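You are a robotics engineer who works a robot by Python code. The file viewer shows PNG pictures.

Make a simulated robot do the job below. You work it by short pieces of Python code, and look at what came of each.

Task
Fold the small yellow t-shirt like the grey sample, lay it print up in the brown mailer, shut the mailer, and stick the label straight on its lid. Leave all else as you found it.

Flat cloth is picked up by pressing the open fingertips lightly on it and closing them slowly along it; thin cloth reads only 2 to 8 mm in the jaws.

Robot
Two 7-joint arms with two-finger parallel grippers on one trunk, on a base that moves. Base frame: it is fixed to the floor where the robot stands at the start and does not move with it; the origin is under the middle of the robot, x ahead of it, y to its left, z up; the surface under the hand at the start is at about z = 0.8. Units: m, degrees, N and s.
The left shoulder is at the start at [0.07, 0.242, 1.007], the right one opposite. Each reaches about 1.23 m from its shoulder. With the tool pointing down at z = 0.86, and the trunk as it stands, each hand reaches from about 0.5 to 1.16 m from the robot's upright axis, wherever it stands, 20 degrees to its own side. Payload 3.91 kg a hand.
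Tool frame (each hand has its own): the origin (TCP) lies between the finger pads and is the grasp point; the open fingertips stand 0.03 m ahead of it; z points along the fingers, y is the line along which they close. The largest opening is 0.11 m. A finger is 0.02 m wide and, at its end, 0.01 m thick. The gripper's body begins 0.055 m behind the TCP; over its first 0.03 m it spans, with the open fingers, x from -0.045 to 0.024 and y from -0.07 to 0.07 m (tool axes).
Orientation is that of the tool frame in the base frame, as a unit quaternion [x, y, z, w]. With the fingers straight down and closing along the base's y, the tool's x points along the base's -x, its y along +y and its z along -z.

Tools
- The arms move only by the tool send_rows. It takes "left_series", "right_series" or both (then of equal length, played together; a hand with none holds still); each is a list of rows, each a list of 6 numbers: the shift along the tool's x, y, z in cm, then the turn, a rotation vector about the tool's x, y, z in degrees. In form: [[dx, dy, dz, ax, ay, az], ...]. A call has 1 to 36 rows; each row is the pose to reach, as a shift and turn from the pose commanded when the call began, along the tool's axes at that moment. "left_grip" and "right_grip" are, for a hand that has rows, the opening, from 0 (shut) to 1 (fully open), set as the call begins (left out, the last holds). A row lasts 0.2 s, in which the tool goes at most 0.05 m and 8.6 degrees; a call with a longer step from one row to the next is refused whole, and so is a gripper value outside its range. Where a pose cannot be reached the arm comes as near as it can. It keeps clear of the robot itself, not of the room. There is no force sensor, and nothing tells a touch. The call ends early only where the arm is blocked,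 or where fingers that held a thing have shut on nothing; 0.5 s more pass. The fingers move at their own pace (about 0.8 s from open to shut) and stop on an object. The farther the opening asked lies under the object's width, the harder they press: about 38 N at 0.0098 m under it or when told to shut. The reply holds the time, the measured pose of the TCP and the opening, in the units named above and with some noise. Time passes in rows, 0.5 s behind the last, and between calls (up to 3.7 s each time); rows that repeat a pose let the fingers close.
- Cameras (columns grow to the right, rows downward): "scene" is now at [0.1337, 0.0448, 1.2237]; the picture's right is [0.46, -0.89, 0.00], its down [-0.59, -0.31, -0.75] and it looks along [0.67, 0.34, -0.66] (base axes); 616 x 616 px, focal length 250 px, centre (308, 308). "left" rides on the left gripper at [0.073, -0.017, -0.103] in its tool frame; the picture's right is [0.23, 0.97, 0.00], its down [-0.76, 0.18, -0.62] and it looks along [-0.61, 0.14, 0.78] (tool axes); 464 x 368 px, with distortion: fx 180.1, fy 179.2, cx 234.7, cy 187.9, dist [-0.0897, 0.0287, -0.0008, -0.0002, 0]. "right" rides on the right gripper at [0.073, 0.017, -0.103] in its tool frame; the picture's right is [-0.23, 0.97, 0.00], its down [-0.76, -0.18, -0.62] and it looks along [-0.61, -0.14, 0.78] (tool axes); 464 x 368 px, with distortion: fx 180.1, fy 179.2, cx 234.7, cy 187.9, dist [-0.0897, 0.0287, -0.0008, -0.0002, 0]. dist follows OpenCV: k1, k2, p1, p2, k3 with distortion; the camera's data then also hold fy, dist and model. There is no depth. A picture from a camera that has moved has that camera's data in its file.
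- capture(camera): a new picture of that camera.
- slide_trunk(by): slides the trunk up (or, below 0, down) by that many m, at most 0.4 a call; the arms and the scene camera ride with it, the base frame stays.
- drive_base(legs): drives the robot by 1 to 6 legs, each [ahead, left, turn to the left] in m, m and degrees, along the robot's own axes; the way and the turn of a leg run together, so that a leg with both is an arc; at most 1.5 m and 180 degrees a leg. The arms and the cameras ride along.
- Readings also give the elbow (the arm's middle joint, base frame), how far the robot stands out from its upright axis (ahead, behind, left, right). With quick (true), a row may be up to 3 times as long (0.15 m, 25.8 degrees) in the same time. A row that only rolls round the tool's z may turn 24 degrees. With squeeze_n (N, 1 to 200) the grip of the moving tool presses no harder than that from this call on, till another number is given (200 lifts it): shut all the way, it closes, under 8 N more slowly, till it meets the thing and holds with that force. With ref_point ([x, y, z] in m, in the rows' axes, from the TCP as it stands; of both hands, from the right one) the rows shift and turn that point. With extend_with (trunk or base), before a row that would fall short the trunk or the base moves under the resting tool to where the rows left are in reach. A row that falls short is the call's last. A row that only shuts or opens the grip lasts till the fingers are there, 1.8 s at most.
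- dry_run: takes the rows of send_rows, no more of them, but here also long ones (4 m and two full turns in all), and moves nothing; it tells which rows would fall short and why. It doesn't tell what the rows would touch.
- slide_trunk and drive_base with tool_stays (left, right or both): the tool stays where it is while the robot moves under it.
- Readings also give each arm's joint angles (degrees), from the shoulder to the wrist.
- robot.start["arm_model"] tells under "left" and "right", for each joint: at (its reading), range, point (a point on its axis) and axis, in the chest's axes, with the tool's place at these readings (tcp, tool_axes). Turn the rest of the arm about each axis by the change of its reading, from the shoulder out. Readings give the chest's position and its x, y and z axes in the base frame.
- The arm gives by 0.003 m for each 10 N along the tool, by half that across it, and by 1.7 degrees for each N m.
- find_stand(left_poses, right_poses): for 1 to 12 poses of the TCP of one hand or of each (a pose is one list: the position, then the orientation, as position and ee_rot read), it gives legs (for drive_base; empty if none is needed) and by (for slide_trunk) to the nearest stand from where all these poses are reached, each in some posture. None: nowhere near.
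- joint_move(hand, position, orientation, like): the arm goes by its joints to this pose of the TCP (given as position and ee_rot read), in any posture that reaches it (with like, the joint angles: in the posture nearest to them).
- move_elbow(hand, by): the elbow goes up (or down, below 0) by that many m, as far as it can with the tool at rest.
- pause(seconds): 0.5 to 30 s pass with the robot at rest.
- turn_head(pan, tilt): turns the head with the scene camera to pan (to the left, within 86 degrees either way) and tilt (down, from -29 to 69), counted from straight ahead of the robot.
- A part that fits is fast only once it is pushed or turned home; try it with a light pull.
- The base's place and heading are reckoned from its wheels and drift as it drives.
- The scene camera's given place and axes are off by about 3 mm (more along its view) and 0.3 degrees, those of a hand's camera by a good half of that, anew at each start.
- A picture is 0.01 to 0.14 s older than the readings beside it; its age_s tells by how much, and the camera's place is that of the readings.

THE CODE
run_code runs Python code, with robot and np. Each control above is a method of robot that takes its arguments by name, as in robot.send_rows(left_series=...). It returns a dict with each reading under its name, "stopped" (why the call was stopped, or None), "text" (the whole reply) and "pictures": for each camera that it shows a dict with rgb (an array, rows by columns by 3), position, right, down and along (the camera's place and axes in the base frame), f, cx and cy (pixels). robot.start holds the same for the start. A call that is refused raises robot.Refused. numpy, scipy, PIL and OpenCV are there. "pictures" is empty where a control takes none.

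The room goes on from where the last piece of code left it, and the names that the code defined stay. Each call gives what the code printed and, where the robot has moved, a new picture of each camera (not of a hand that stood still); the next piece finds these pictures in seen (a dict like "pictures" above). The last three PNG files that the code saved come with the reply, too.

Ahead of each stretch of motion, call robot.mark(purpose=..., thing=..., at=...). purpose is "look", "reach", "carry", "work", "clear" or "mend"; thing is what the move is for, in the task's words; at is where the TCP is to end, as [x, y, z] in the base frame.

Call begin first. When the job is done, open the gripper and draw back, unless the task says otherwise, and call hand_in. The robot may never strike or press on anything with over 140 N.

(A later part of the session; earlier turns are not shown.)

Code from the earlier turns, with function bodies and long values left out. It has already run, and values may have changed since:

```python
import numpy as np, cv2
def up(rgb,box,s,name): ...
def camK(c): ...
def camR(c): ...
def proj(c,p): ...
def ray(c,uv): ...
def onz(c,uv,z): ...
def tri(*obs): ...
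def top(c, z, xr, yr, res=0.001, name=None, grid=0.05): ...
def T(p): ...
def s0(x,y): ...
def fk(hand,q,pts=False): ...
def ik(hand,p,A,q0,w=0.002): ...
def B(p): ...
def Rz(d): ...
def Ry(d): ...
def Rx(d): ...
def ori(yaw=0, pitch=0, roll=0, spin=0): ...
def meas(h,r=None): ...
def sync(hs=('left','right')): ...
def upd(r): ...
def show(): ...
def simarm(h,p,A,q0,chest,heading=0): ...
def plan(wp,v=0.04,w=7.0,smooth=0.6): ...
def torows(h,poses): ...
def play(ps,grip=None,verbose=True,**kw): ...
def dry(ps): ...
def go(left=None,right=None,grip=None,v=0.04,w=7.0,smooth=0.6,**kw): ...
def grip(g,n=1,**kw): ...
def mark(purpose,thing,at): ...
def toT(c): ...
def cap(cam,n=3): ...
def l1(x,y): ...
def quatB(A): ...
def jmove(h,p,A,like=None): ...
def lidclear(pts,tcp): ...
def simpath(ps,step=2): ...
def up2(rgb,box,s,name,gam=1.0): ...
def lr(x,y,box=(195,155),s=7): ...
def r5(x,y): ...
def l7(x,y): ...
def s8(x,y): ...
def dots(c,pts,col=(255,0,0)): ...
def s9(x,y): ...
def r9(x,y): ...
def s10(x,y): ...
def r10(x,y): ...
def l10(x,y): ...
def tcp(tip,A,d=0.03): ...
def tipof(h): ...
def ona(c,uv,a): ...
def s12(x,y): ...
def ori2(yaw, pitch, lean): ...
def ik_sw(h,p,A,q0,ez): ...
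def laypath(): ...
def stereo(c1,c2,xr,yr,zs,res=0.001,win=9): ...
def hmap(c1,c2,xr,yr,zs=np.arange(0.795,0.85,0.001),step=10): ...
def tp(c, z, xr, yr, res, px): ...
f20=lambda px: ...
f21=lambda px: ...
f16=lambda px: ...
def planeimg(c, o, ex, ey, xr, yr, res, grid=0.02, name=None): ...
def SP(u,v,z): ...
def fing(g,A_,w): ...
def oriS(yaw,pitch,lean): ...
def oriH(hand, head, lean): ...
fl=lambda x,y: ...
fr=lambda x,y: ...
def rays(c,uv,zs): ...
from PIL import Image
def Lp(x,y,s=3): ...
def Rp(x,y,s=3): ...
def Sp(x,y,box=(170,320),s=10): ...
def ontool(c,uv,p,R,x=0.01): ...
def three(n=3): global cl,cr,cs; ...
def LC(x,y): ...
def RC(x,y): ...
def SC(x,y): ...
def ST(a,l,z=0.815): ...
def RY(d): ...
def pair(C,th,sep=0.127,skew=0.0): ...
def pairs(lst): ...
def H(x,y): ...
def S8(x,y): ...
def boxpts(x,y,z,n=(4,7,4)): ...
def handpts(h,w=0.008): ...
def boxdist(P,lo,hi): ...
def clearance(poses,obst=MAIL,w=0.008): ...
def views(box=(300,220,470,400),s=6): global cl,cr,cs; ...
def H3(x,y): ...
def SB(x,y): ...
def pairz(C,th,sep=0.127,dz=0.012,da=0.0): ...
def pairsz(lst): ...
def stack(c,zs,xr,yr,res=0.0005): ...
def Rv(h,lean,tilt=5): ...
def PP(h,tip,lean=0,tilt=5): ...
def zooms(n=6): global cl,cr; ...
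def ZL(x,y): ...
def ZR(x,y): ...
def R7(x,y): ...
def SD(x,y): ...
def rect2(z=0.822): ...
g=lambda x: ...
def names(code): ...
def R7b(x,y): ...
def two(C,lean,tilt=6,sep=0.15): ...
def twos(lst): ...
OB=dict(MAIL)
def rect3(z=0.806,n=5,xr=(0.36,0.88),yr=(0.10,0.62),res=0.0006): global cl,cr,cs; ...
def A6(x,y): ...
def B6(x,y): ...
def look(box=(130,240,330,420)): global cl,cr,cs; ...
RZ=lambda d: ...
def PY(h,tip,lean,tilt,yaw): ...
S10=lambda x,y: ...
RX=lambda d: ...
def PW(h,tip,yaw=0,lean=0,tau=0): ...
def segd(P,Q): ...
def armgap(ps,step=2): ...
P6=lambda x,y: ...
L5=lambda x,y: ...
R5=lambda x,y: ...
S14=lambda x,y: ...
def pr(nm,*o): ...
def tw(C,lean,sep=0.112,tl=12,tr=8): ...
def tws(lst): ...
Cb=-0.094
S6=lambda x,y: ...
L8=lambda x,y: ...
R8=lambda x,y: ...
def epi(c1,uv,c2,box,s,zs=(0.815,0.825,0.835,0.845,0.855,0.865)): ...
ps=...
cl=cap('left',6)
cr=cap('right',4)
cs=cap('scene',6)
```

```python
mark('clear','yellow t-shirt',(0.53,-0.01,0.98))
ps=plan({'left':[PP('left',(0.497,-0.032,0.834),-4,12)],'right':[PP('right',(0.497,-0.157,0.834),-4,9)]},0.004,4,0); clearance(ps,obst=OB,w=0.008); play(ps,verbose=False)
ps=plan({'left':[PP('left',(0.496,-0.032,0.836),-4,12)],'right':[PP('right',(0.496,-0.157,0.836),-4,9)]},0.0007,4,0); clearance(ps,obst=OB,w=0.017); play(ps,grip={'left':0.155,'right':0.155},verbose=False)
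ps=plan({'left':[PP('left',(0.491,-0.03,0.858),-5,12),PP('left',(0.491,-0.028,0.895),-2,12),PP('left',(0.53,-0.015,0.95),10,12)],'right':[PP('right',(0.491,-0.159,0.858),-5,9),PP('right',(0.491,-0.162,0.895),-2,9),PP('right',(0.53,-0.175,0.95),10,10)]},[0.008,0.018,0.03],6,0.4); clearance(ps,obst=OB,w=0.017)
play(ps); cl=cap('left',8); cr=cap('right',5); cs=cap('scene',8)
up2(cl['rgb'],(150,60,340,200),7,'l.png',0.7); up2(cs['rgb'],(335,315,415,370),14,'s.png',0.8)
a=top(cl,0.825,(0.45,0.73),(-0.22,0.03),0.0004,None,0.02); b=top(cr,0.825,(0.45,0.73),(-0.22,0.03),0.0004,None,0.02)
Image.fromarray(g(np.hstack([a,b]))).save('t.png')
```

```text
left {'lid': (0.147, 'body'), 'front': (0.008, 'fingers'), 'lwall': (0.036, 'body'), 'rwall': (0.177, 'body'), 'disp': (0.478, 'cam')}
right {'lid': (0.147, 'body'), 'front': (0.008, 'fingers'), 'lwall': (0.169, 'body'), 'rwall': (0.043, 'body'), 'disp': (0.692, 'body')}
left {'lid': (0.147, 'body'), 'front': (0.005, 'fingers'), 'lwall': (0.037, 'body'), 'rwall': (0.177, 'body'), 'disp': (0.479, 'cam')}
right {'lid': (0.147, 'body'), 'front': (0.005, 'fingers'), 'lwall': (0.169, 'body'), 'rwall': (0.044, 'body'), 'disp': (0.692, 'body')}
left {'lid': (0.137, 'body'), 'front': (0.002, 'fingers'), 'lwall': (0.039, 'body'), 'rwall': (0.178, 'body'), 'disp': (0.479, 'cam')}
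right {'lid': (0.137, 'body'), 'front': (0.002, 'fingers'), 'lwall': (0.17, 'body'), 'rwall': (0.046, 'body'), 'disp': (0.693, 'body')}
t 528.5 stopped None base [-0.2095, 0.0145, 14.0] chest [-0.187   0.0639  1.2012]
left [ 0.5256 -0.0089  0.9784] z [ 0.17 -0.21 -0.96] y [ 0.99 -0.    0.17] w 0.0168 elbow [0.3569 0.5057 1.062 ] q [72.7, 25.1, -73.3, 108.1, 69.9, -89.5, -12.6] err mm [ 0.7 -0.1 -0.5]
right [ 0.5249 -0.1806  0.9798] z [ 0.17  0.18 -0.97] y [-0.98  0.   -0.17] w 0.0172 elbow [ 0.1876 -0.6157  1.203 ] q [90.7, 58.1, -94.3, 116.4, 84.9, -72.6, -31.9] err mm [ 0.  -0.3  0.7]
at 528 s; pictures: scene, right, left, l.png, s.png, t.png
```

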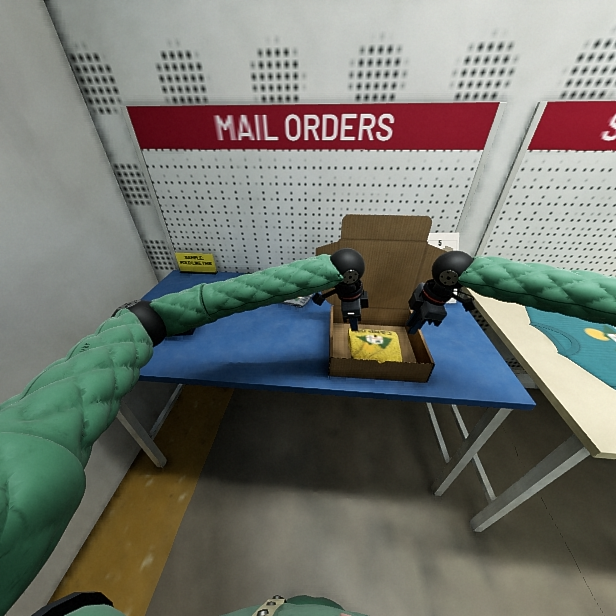

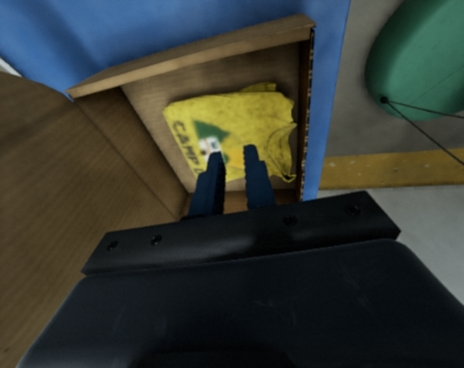

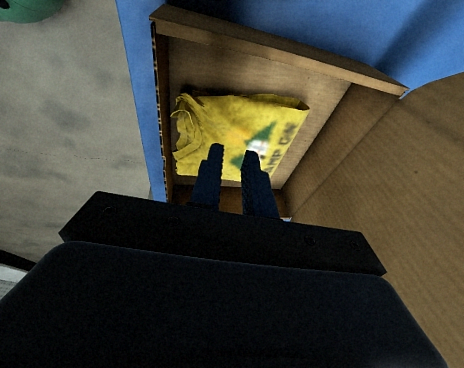

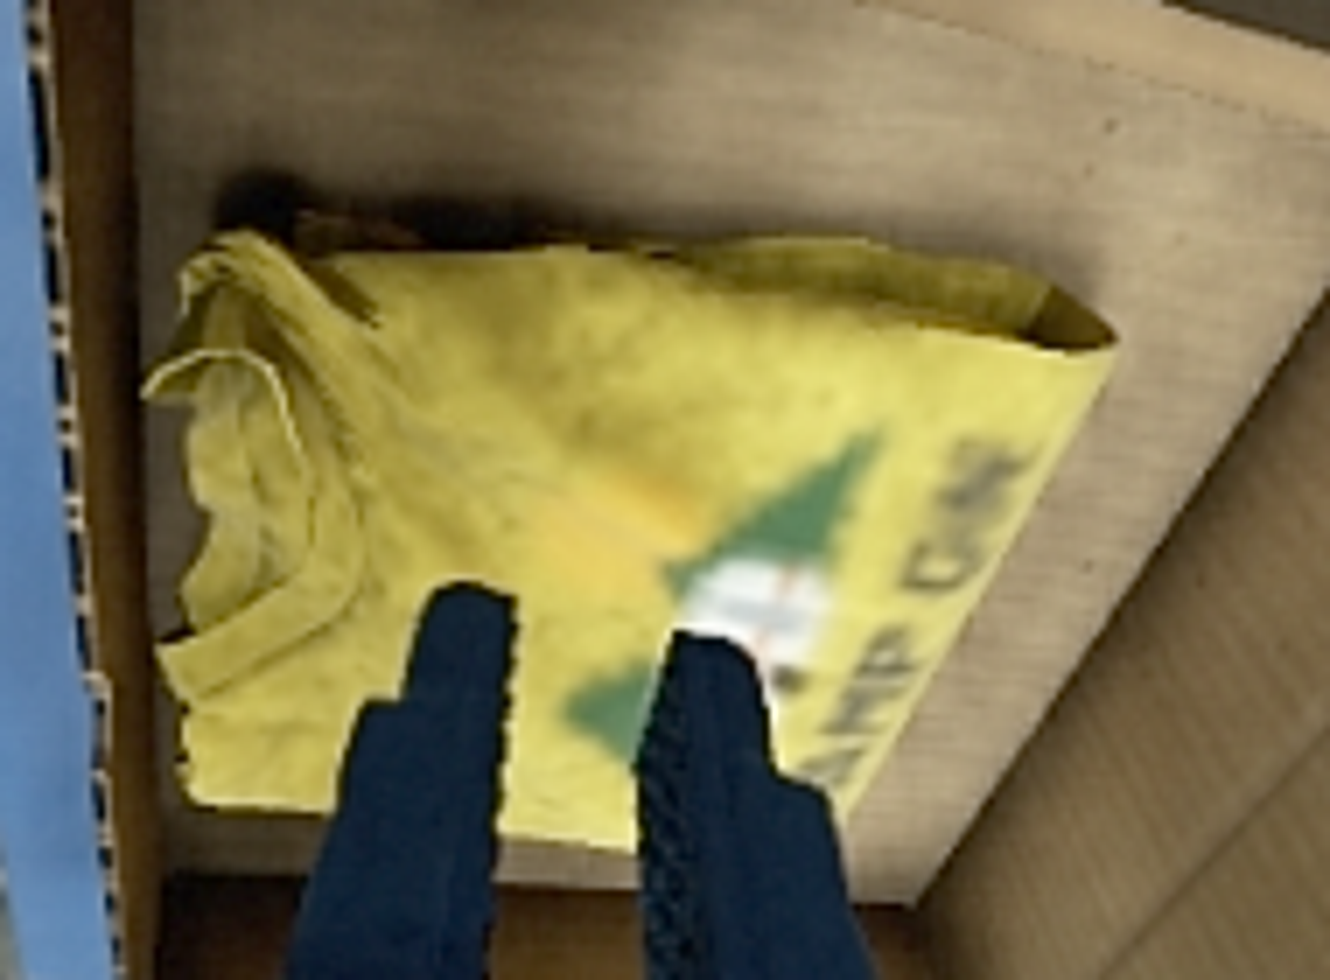

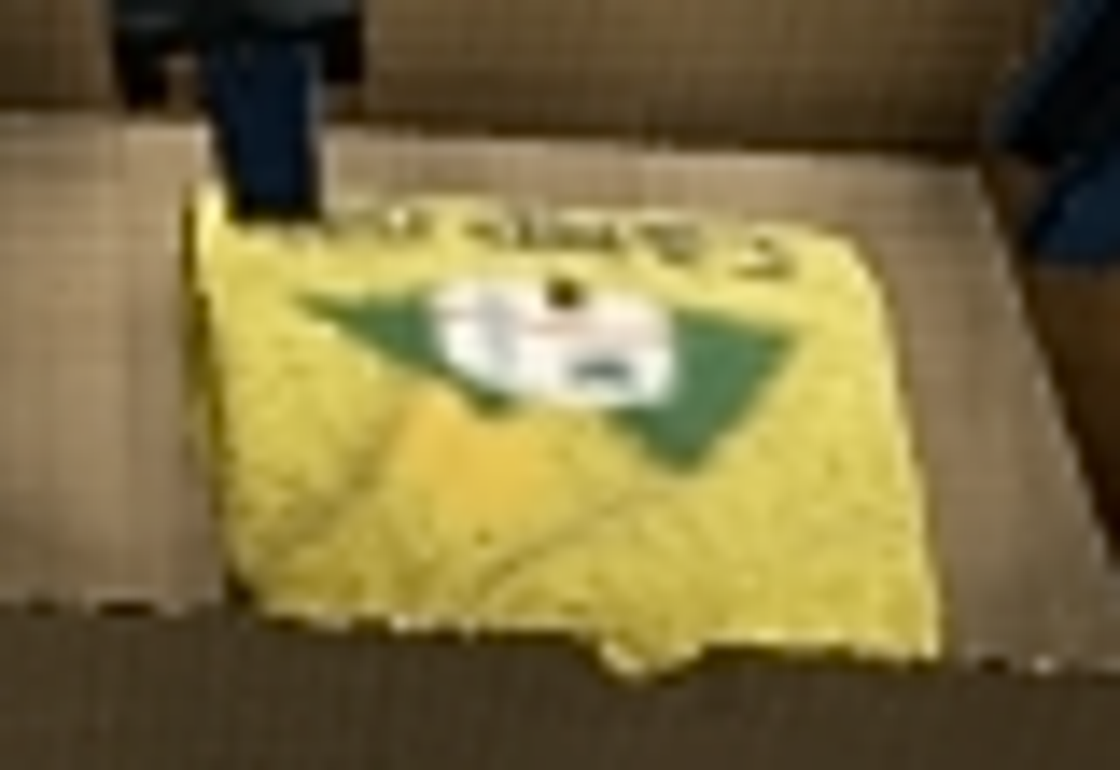

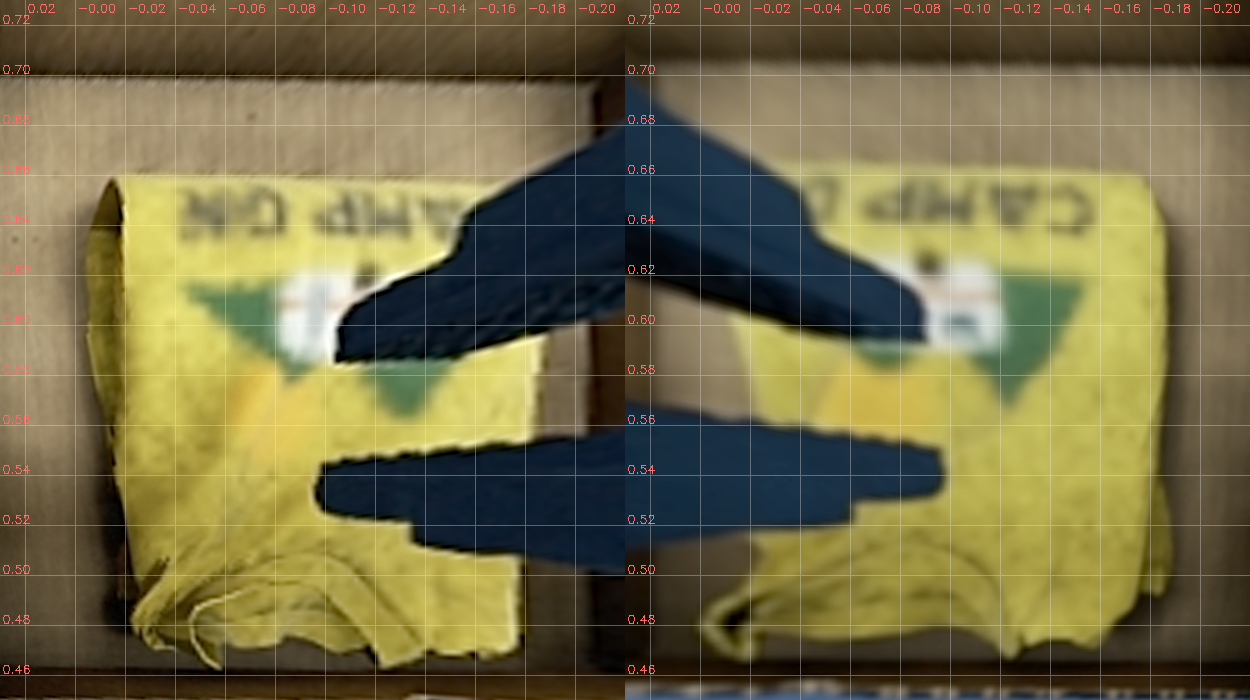

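```python
mark('reach','yellow t-shirt',(0.622,-0.036,0.852))
ps=plan(tws([((0.61,Cb,0.88),20),((0.633,Cb,0.85),21),((0.633,Cb,0.8245),21)]),[0.025,0.015,0.009],6,0.4); clearance(ps,obst=OB,w=0.017); play(ps,verbose=False)
mark('work','yellow t-shirt',(0.635,-0.036,0.852))
ps=plan(tws([((0.646,Cb,0.8245),21)]),0.003,6,0); play(ps)
cl=cap('left',6); cr=cap('right',4); cs=cap('scene',6)
a=top(cl,0.825,(0.45,0.73),(-0.25,0.06),0.0005,None,0.02); b=top(cr,0.825,(0.45,0.73),(-0.25,0.06),0.0005,None,0.02)
Image.fromarray(g(np.hstack([a,b]))).save('t.png')
```

```text
left {'lid': (0.052, 'body'), 'front': (0.061, 'body'), 'lwall': (0.015, 'body2'), 'rwall': (0.168, 'body'), 'disp': (0.477, 'cam')}
right {'lid': (0.053, 'body'), 'front': (0.061, 'body'), 'lwall': (0.157, 'body'), 'rwall': (0.021, 'cam'), 'disp': (0.682, 'body')}
t 532.5 stopped None base [-0.2095, 0.0146, 14.1] chest [-0.1864  0.064   1.2023]
left [ 0.6349 -0.032   0.8516] z [ 0.35 -0.2  -0.92] y [ 0.93 -0.01  0.36] w 0.0168 elbow [0.3555 0.4669 1.017 ] q [68.2, 20.8, -79.5, 93.4, 53.8, -74.9, -20.7] err mm [-0.6 -0.3 -0.3]
right [ 0.6353 -0.1547  0.8531] z [ 0.35  0.14 -0.93] y [-0.93  0.01 -0.36] w 0.0172 elbow [ 0.2511 -0.5594  1.15  ] q [82.8, 48.8, -98.4, 103.0, 67.5, -59.4, -30.4] err mm [-0.  -0.5  0.9]
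at 533 s; pictures: scene, right, left, t.png
```

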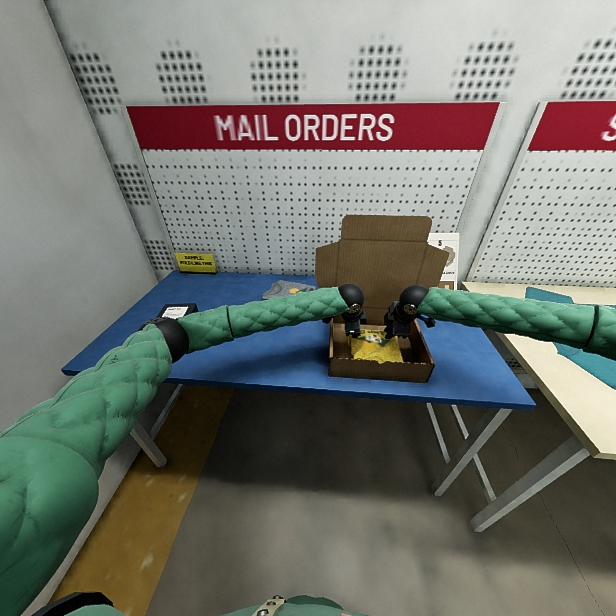

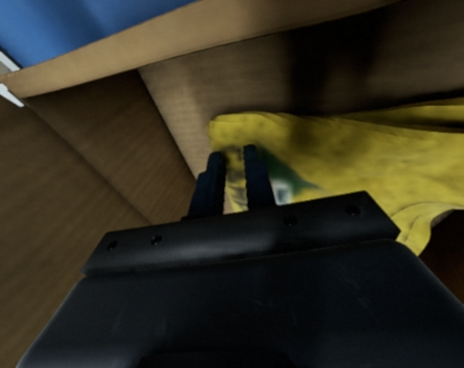

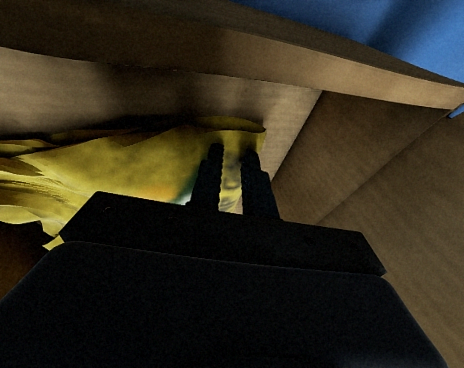

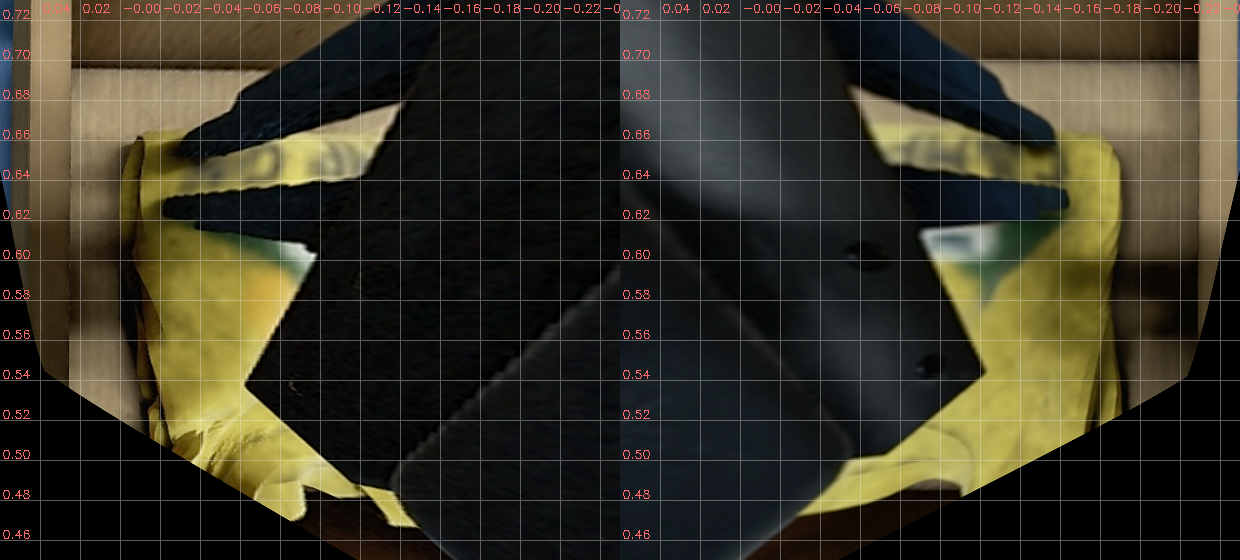

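```python
cl0,cr0=cl,cr
mark('work','yellow t-shirt',(0.643,-0.036,0.847))
play(plan(tws([((0.646,Cb,0.8195),21),((0.654,Cb,0.8195),21)]),0.0025,6,0))
cl=cap('left',6); cr=cap('right',4)
ims=[top(c,0.812,(0.48,0.74),yr,0.0004,None,0.02) for c,yr in ((cl0,(-0.07,0.05)),(cl,(-0.07,0.05)),(cr0,(-0.24,-0.12)),(cr,(-0.24,-0.12)))]
Image.fromarray((255*(np.hstack(ims)/255.)**0.55).astype(np.uint8)).save('t.png')
```

```text
t 534.3 stopped None base [-0.2095, 0.0146, 14.1] chest [-0.1866  0.064   1.2023]
left [ 0.6429 -0.032   0.8467] z [ 0.35 -0.2  -0.92] y [ 0.93 -0.01  0.36] w 0.0168 elbow [0.3555 0.4627 1.015 ] q [68.1, 20.4, -79.5, 92.0, 53.9, -74.3, -21.6] err mm [-0.6 -0.2 -0.2]
right [ 0.6433 -0.1539  0.8486] z [ 0.35  0.14 -0.93] y [-0.94  0.   -0.35] w 0.0172 elbow [ 0.2545 -0.554   1.147 ] q [82.4, 48.1, -98.2, 101.6, 67.8, -59.0, -31.3] err mm [-0.1  0.3  1.4]
at 534 s; pictures: scene, right, left, t.png
```

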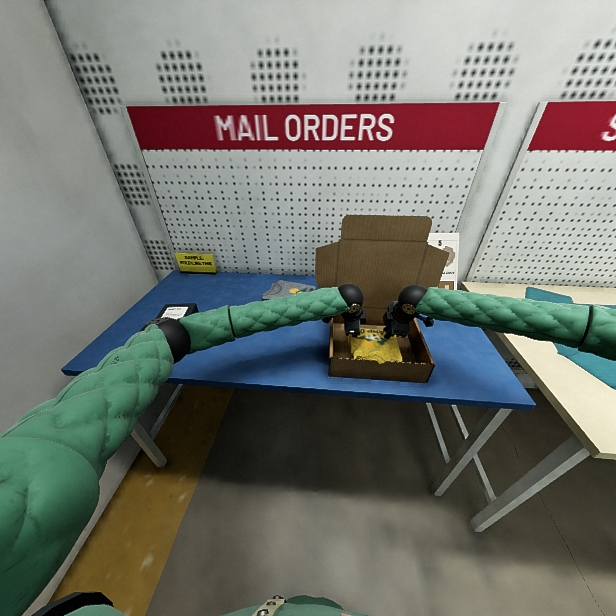

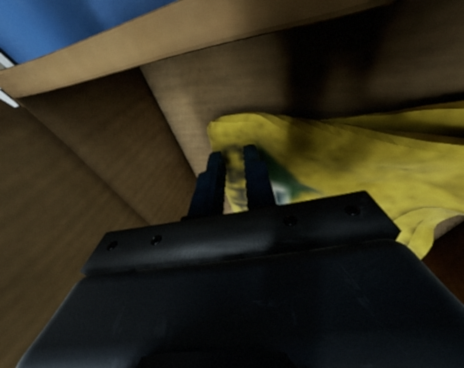

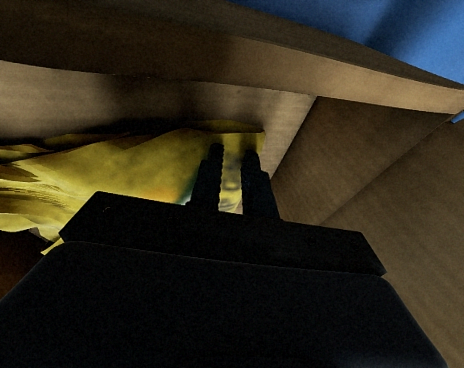

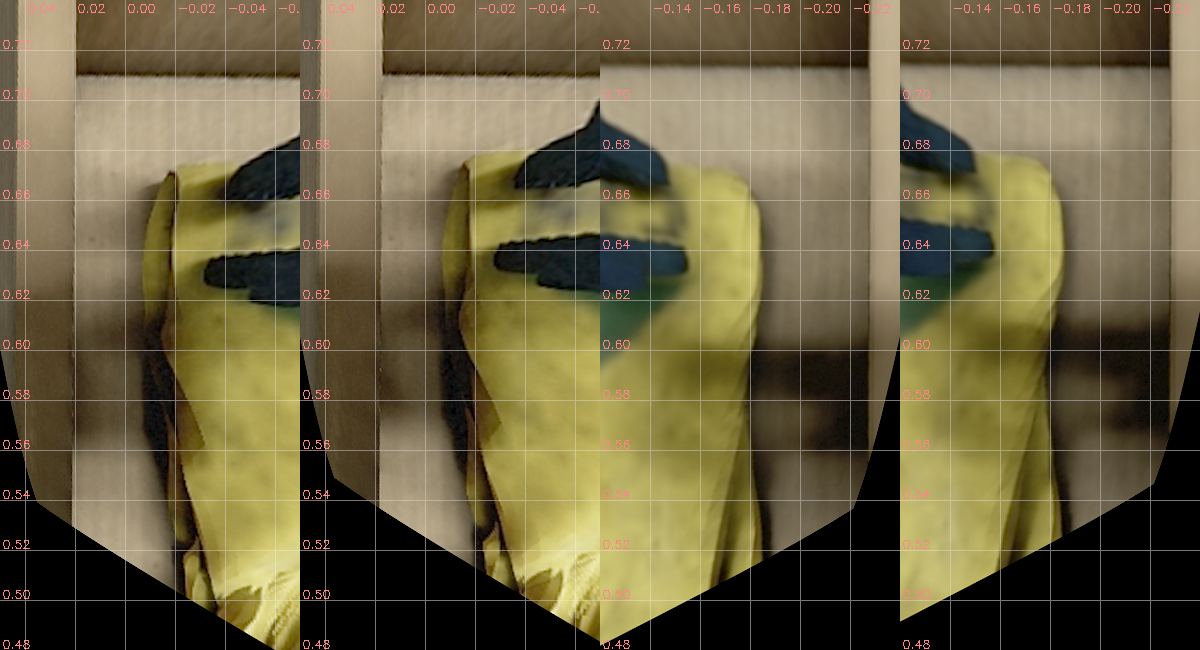

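```python
mark('work','yellow t-shirt',(0.657,-0.036,0.846))
ps=plan(tws([((0.654,Cb,0.818),21),((0.668,Cb,0.818),21)]),0.003,6,0); clearance(ps,obst=OB,w=0.017); play(ps,verbose=False)
mark('clear','yellow t-shirt',(0.56,0.02,1.0))
ps=plan({'left':[PP('left',(0.664,-0.038,0.85),21,12),PP('left',(0.62,-0.02,0.92),20,12),PP('left',(0.575,0.02,0.985),18,12)],'right':[PP('right',(0.664,-0.15,0.85),21,8),PP('right',(0.62,-0.17,0.92),20,10),PP('right',(0.575,-0.21,0.985),18,12)]},0.028,6,0.5)
clearance(ps,obst=OB,w=0.017); play(ps,grip={'left':0.4,'right':0.4})
cl=cap('left',8); cr=cap('right',5); cs=cap('scene',8)
up2(cl['rgb'],(150,60,340,200),7,'l.png',0.7); up2(cs['rgb'],(300,200,470,400),5,'s.png',0.8)
a=top(cl,0.825,(0.45,0.73),(-0.22,0.03),0.0004,None,0.02); b=top(cr,0.825,(0.45,0.73),(-0.22,0.03),0.0004,None,0.02)
Image.fromarray(g(np.hstack([a,b]))).save('t.png')
```

```text
left {'lid': (0.017, 'body'), 'front': (0.08, 'body'), 'lwall': (0.01, 'cam'), 'rwall': (0.168, 'body'), 'disp': (0.475, 'cam')}
right {'lid': (0.018, 'body'), 'front': (0.081, 'body'), 'lwall': (0.157, 'body'), 'rwall': (0.014, 'cam'), 'disp': (0.682, 'body')}
left {'lid': (0.018, 'body'), 'front': (0.094, 'body'), 'lwall': (0.017, 'body2'), 'rwall': (0.168, 'body'), 'disp': (0.466, 'cam')}
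right {'lid': (0.019, 'body'), 'front': (0.094, 'body'), 'lwall': (0.157, 'body'), 'rwall': (0.024, 'cam'), 'disp': (0.682, 'body')}
t 538.4 stopped None base [-0.2095, 0.0146, 14.1] chest [-0.1869  0.0639  1.2014]
left [0.566  0.0254 1.0123] z [ 0.3  -0.21 -0.93] y [ 0.95 -0.    0.31] w 0.0439 elbow [0.3516 0.5338 1.088 ] q [75.4, 28.3, -73.0, 108.2, 65.9, -86.9, -16.4] err mm [ 0.  -0.8 -0.6]
right [ 0.5655 -0.2171  1.0128] z [ 0.31  0.21 -0.93] y [-0.95  0.   -0.31] w 0.0442 elbow [ 0.1653 -0.6307  1.21  ] q [91.9, 60.9, -92.8, 114.0, 82.5, -67.8, -37.3] err mm [-0.4 -0.8 -0.1]
at 538 s; pictures: scene, right, left, l.png, s.png, t.png
```

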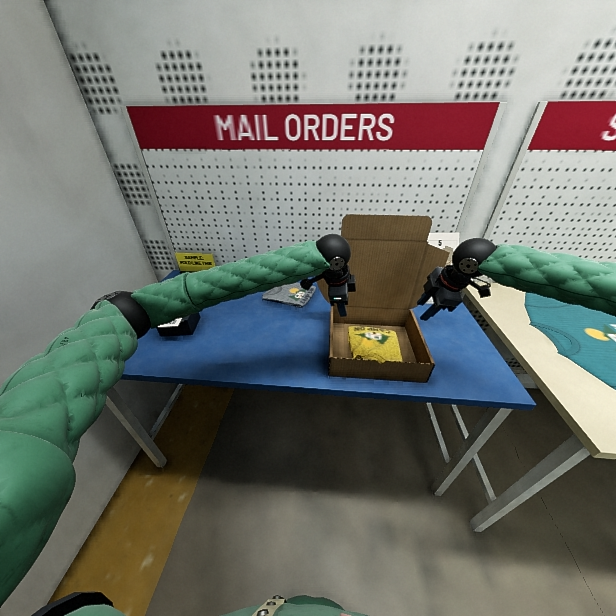

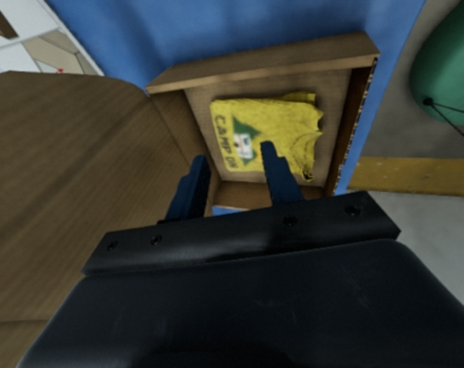

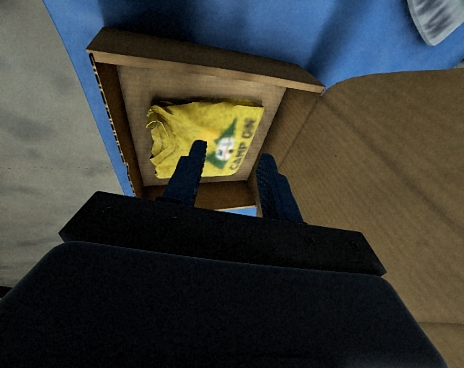

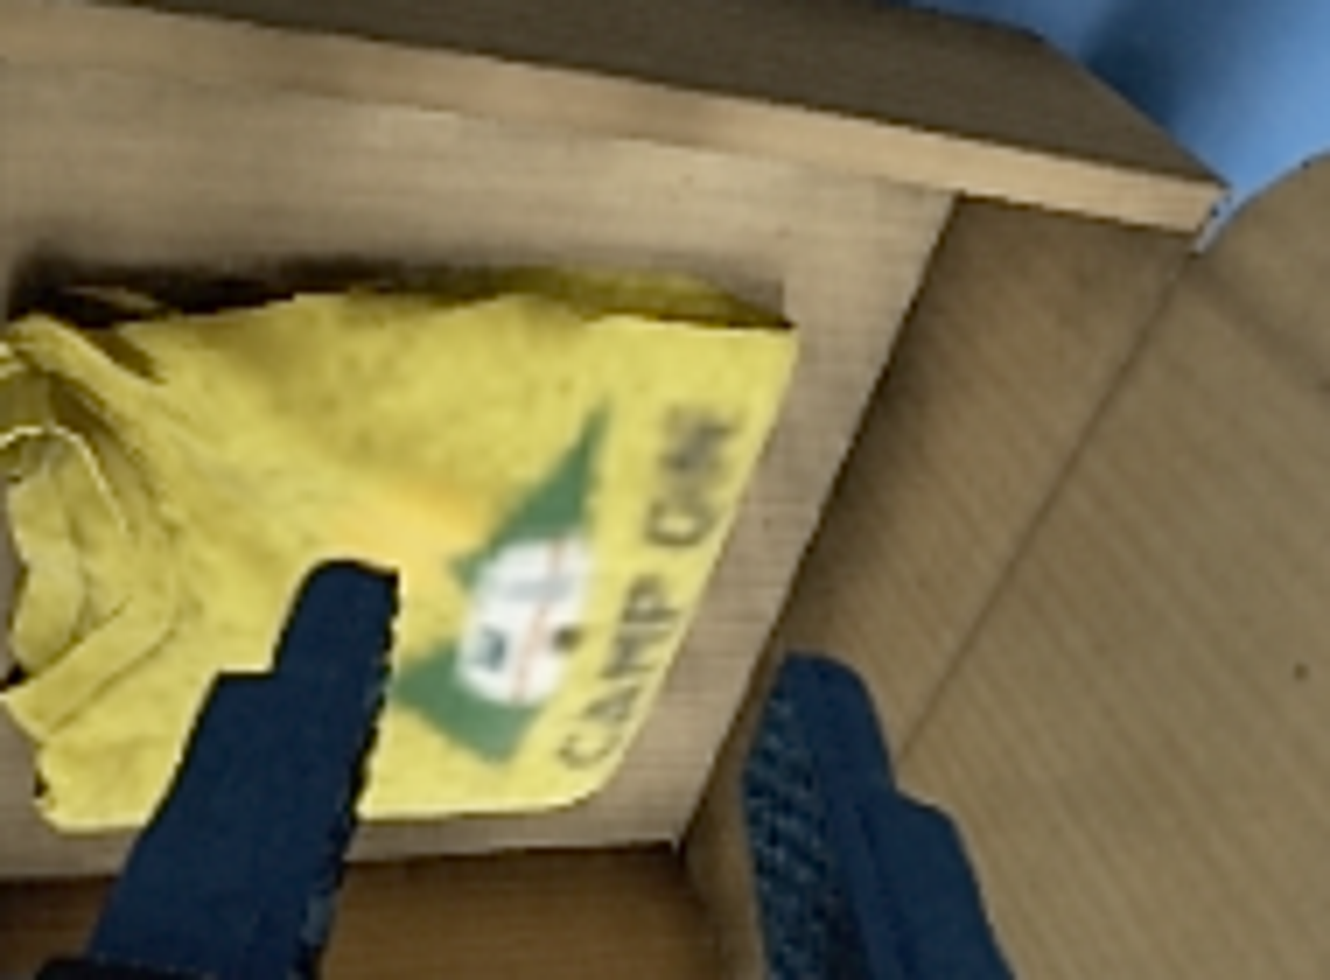

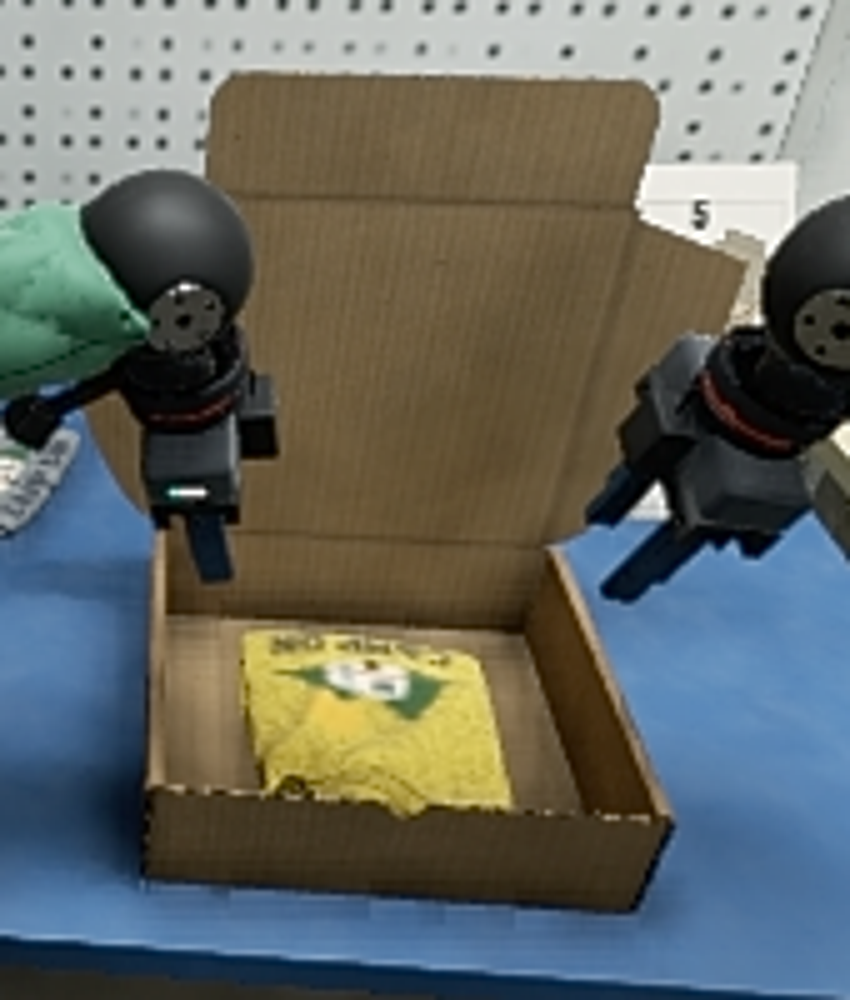

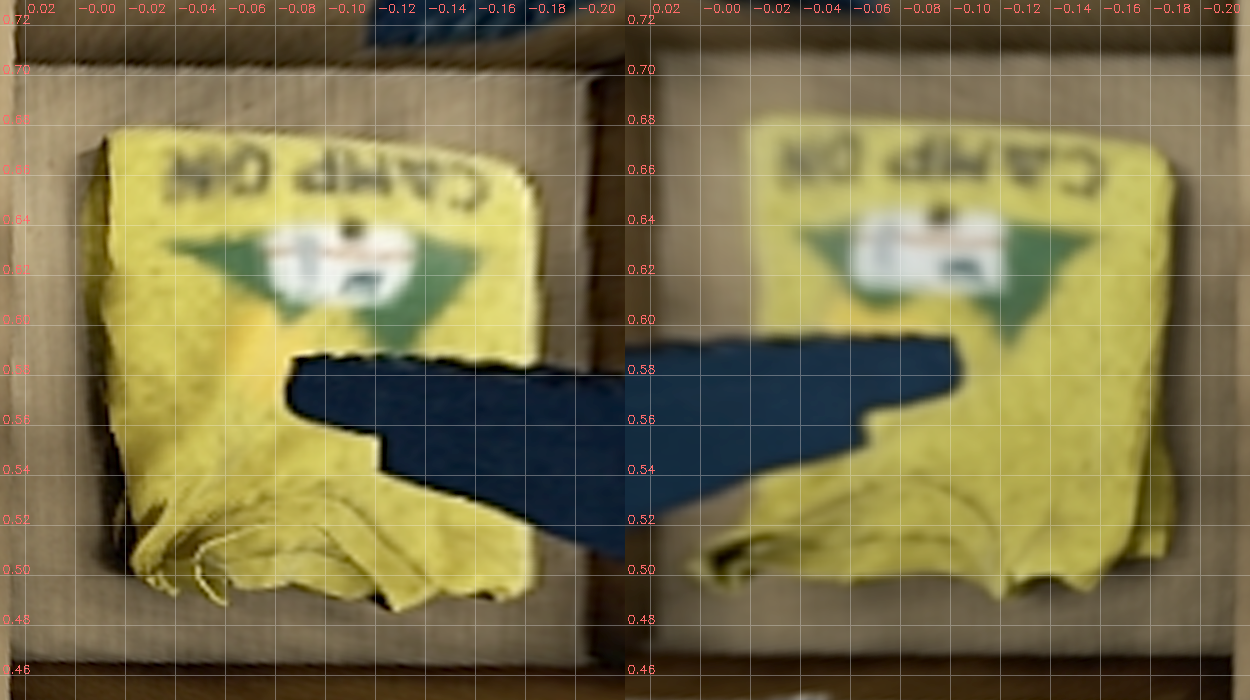

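```python
def front(c,a,lr,zr,res=0.0005,name=None,grid=0.02,gam=0.7):
    ls=np.arange(lr[1],lr[0],-res); zs=np.arange(zr[1],zr[0],-res)
    Z,L=np.meshgrid(zs,ls,indexing='ij'); p=np.stack([np.full(Z.size,a),L.ravel(),Z.ravel()],1)
    uv=proj(c,p).astype(np.float32).reshape(Z.shape+(2,))
    im=cv2.remap(c['rgb'],uv[...,0],uv[...,1],cv2.INTER_CUBIC); im=(255*(im/255.)**gam).astype(np.uint8); ov=im.copy()
    for gz in np.arange(np.ceil(zr[0]/grid)*grid,zr[1],grid):
        r=int(round((zr[1]-gz)/res)); cv2.line(ov,(0,r),(im.shape[1],r),(255,255,255),1); [cv2.putText(x,'%.2f'%gz,(2,r-2),0,0.35,(255,60,60),1) for x in (im,ov)]
    for gy in np.arange(np.ceil(lr[0]/grid)*grid,lr[1],grid):
        r=int(round((lr[1]-gy)/res)); cv2.line(ov,(r,0),(r,im.shape[0]),(255,255,255),1); [cv2.putText(x,'%.2f'%gy,(r+2,12),0,0.35,(255,60,60),1) for x in (im,ov)]
    im=cv2.addWeighted(im,0.8,ov,0.2,0)
    if name: Image.fromarray(im).save(name)
    return im
cs=cap('scene',12); front(cs,0.729,(-0.33,0.14),(0.86,1.25),0.0004,'s.png'); front(cl,0.724,(-0.33,0.14),(0.86,1.25),0.0005,'l.png'); front(cr,0.724,(-0.33,0.14),(0.86,1.25),0.0005,'r.png')
print(cs['position'],cl['position'],cr['position'])
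```

```text
[-0.04680581  0.07103334  1.4276    ] [0.52266278 0.11754811 1.0894    ] [ 0.52150225 -0.30997026  1.0895    ]
at 538 s; pictures: s.png, l.png, r.png
```

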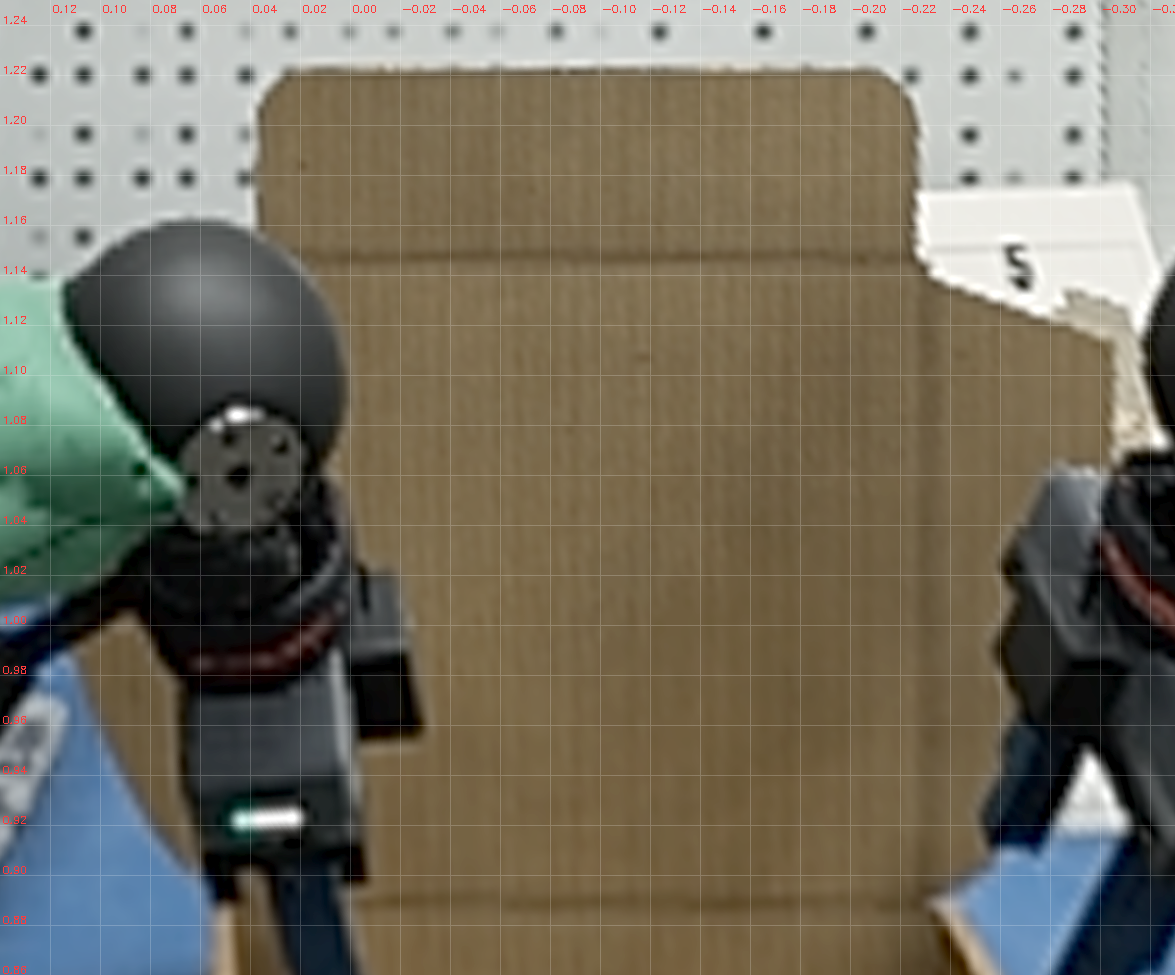

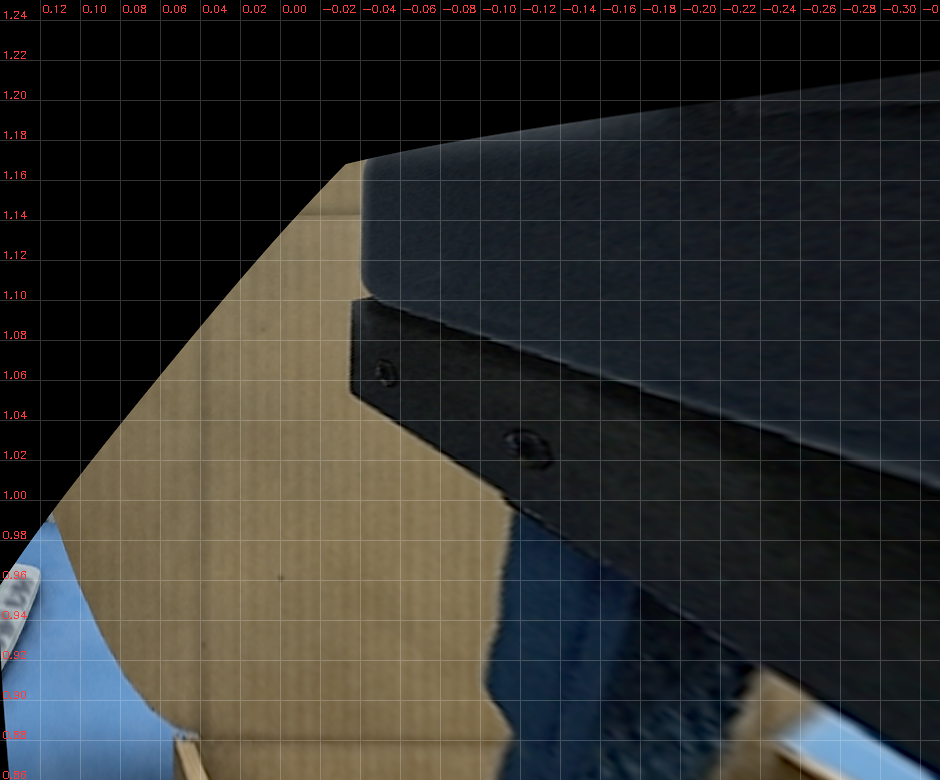

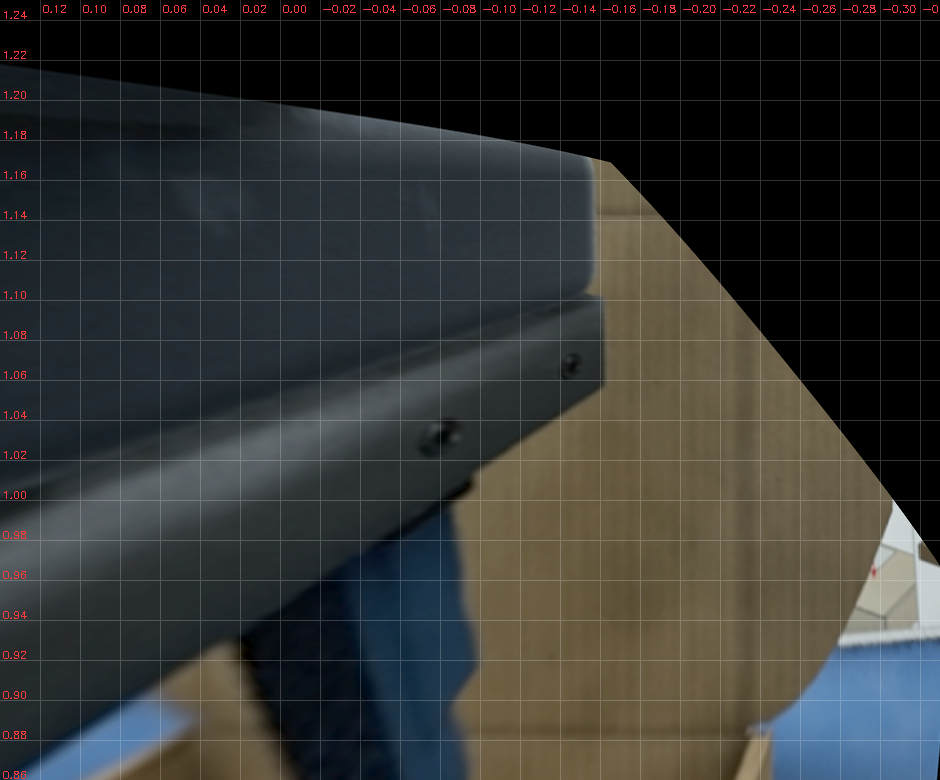

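```python
print(OB)
show()
look((300,150,500,400))
```

```text
{'lid': ((0.722, -0.305, 0.8), (0.735, 0.118, 1.222)), 'front': ((0.459, -0.245, 0.8), (0.468, 0.055, 0.888)), 'lwall': ((0.464, 0.04, 0.8), (0.73, 0.055, 0.888)), 'rwall': ((0.464, -0.246, 0.8), (0.73, -0.232, 0.888)), 'disp': ((0.565, 0.565, 0.8), (0.72, 0.7, 0.88))}
t 538.4 stopped None base [-0.2095, 0.0146, 14.1] chest [-0.1869  0.0639  1.2014]
left [0.566  0.0254 1.0123] z [ 0.3  -0.21 -0.93] y [ 0.95 -0.    0.31] w 0.0439 elbow [0.3516 0.5338 1.088 ] q [75.4, 28.3, -73.0, 108.2, 65.9, -86.9, -16.4] err mm [ 0.  -0.8 -0.6]
right [ 0.5655 -0.2171  1.0128] z [ 0.31  0.21 -0.93] y [-0.95  0.   -0.31] w 0.0442 elbow [ 0.1653 -0.6307  1.21  ] q [91.9, 60.9, -92.8, 114.0, 82.5, -67.8, -37.3] err mm [-0.4 -0.8 -0.1]
at 538 s; pictures: l.png, r.png, s.png
```

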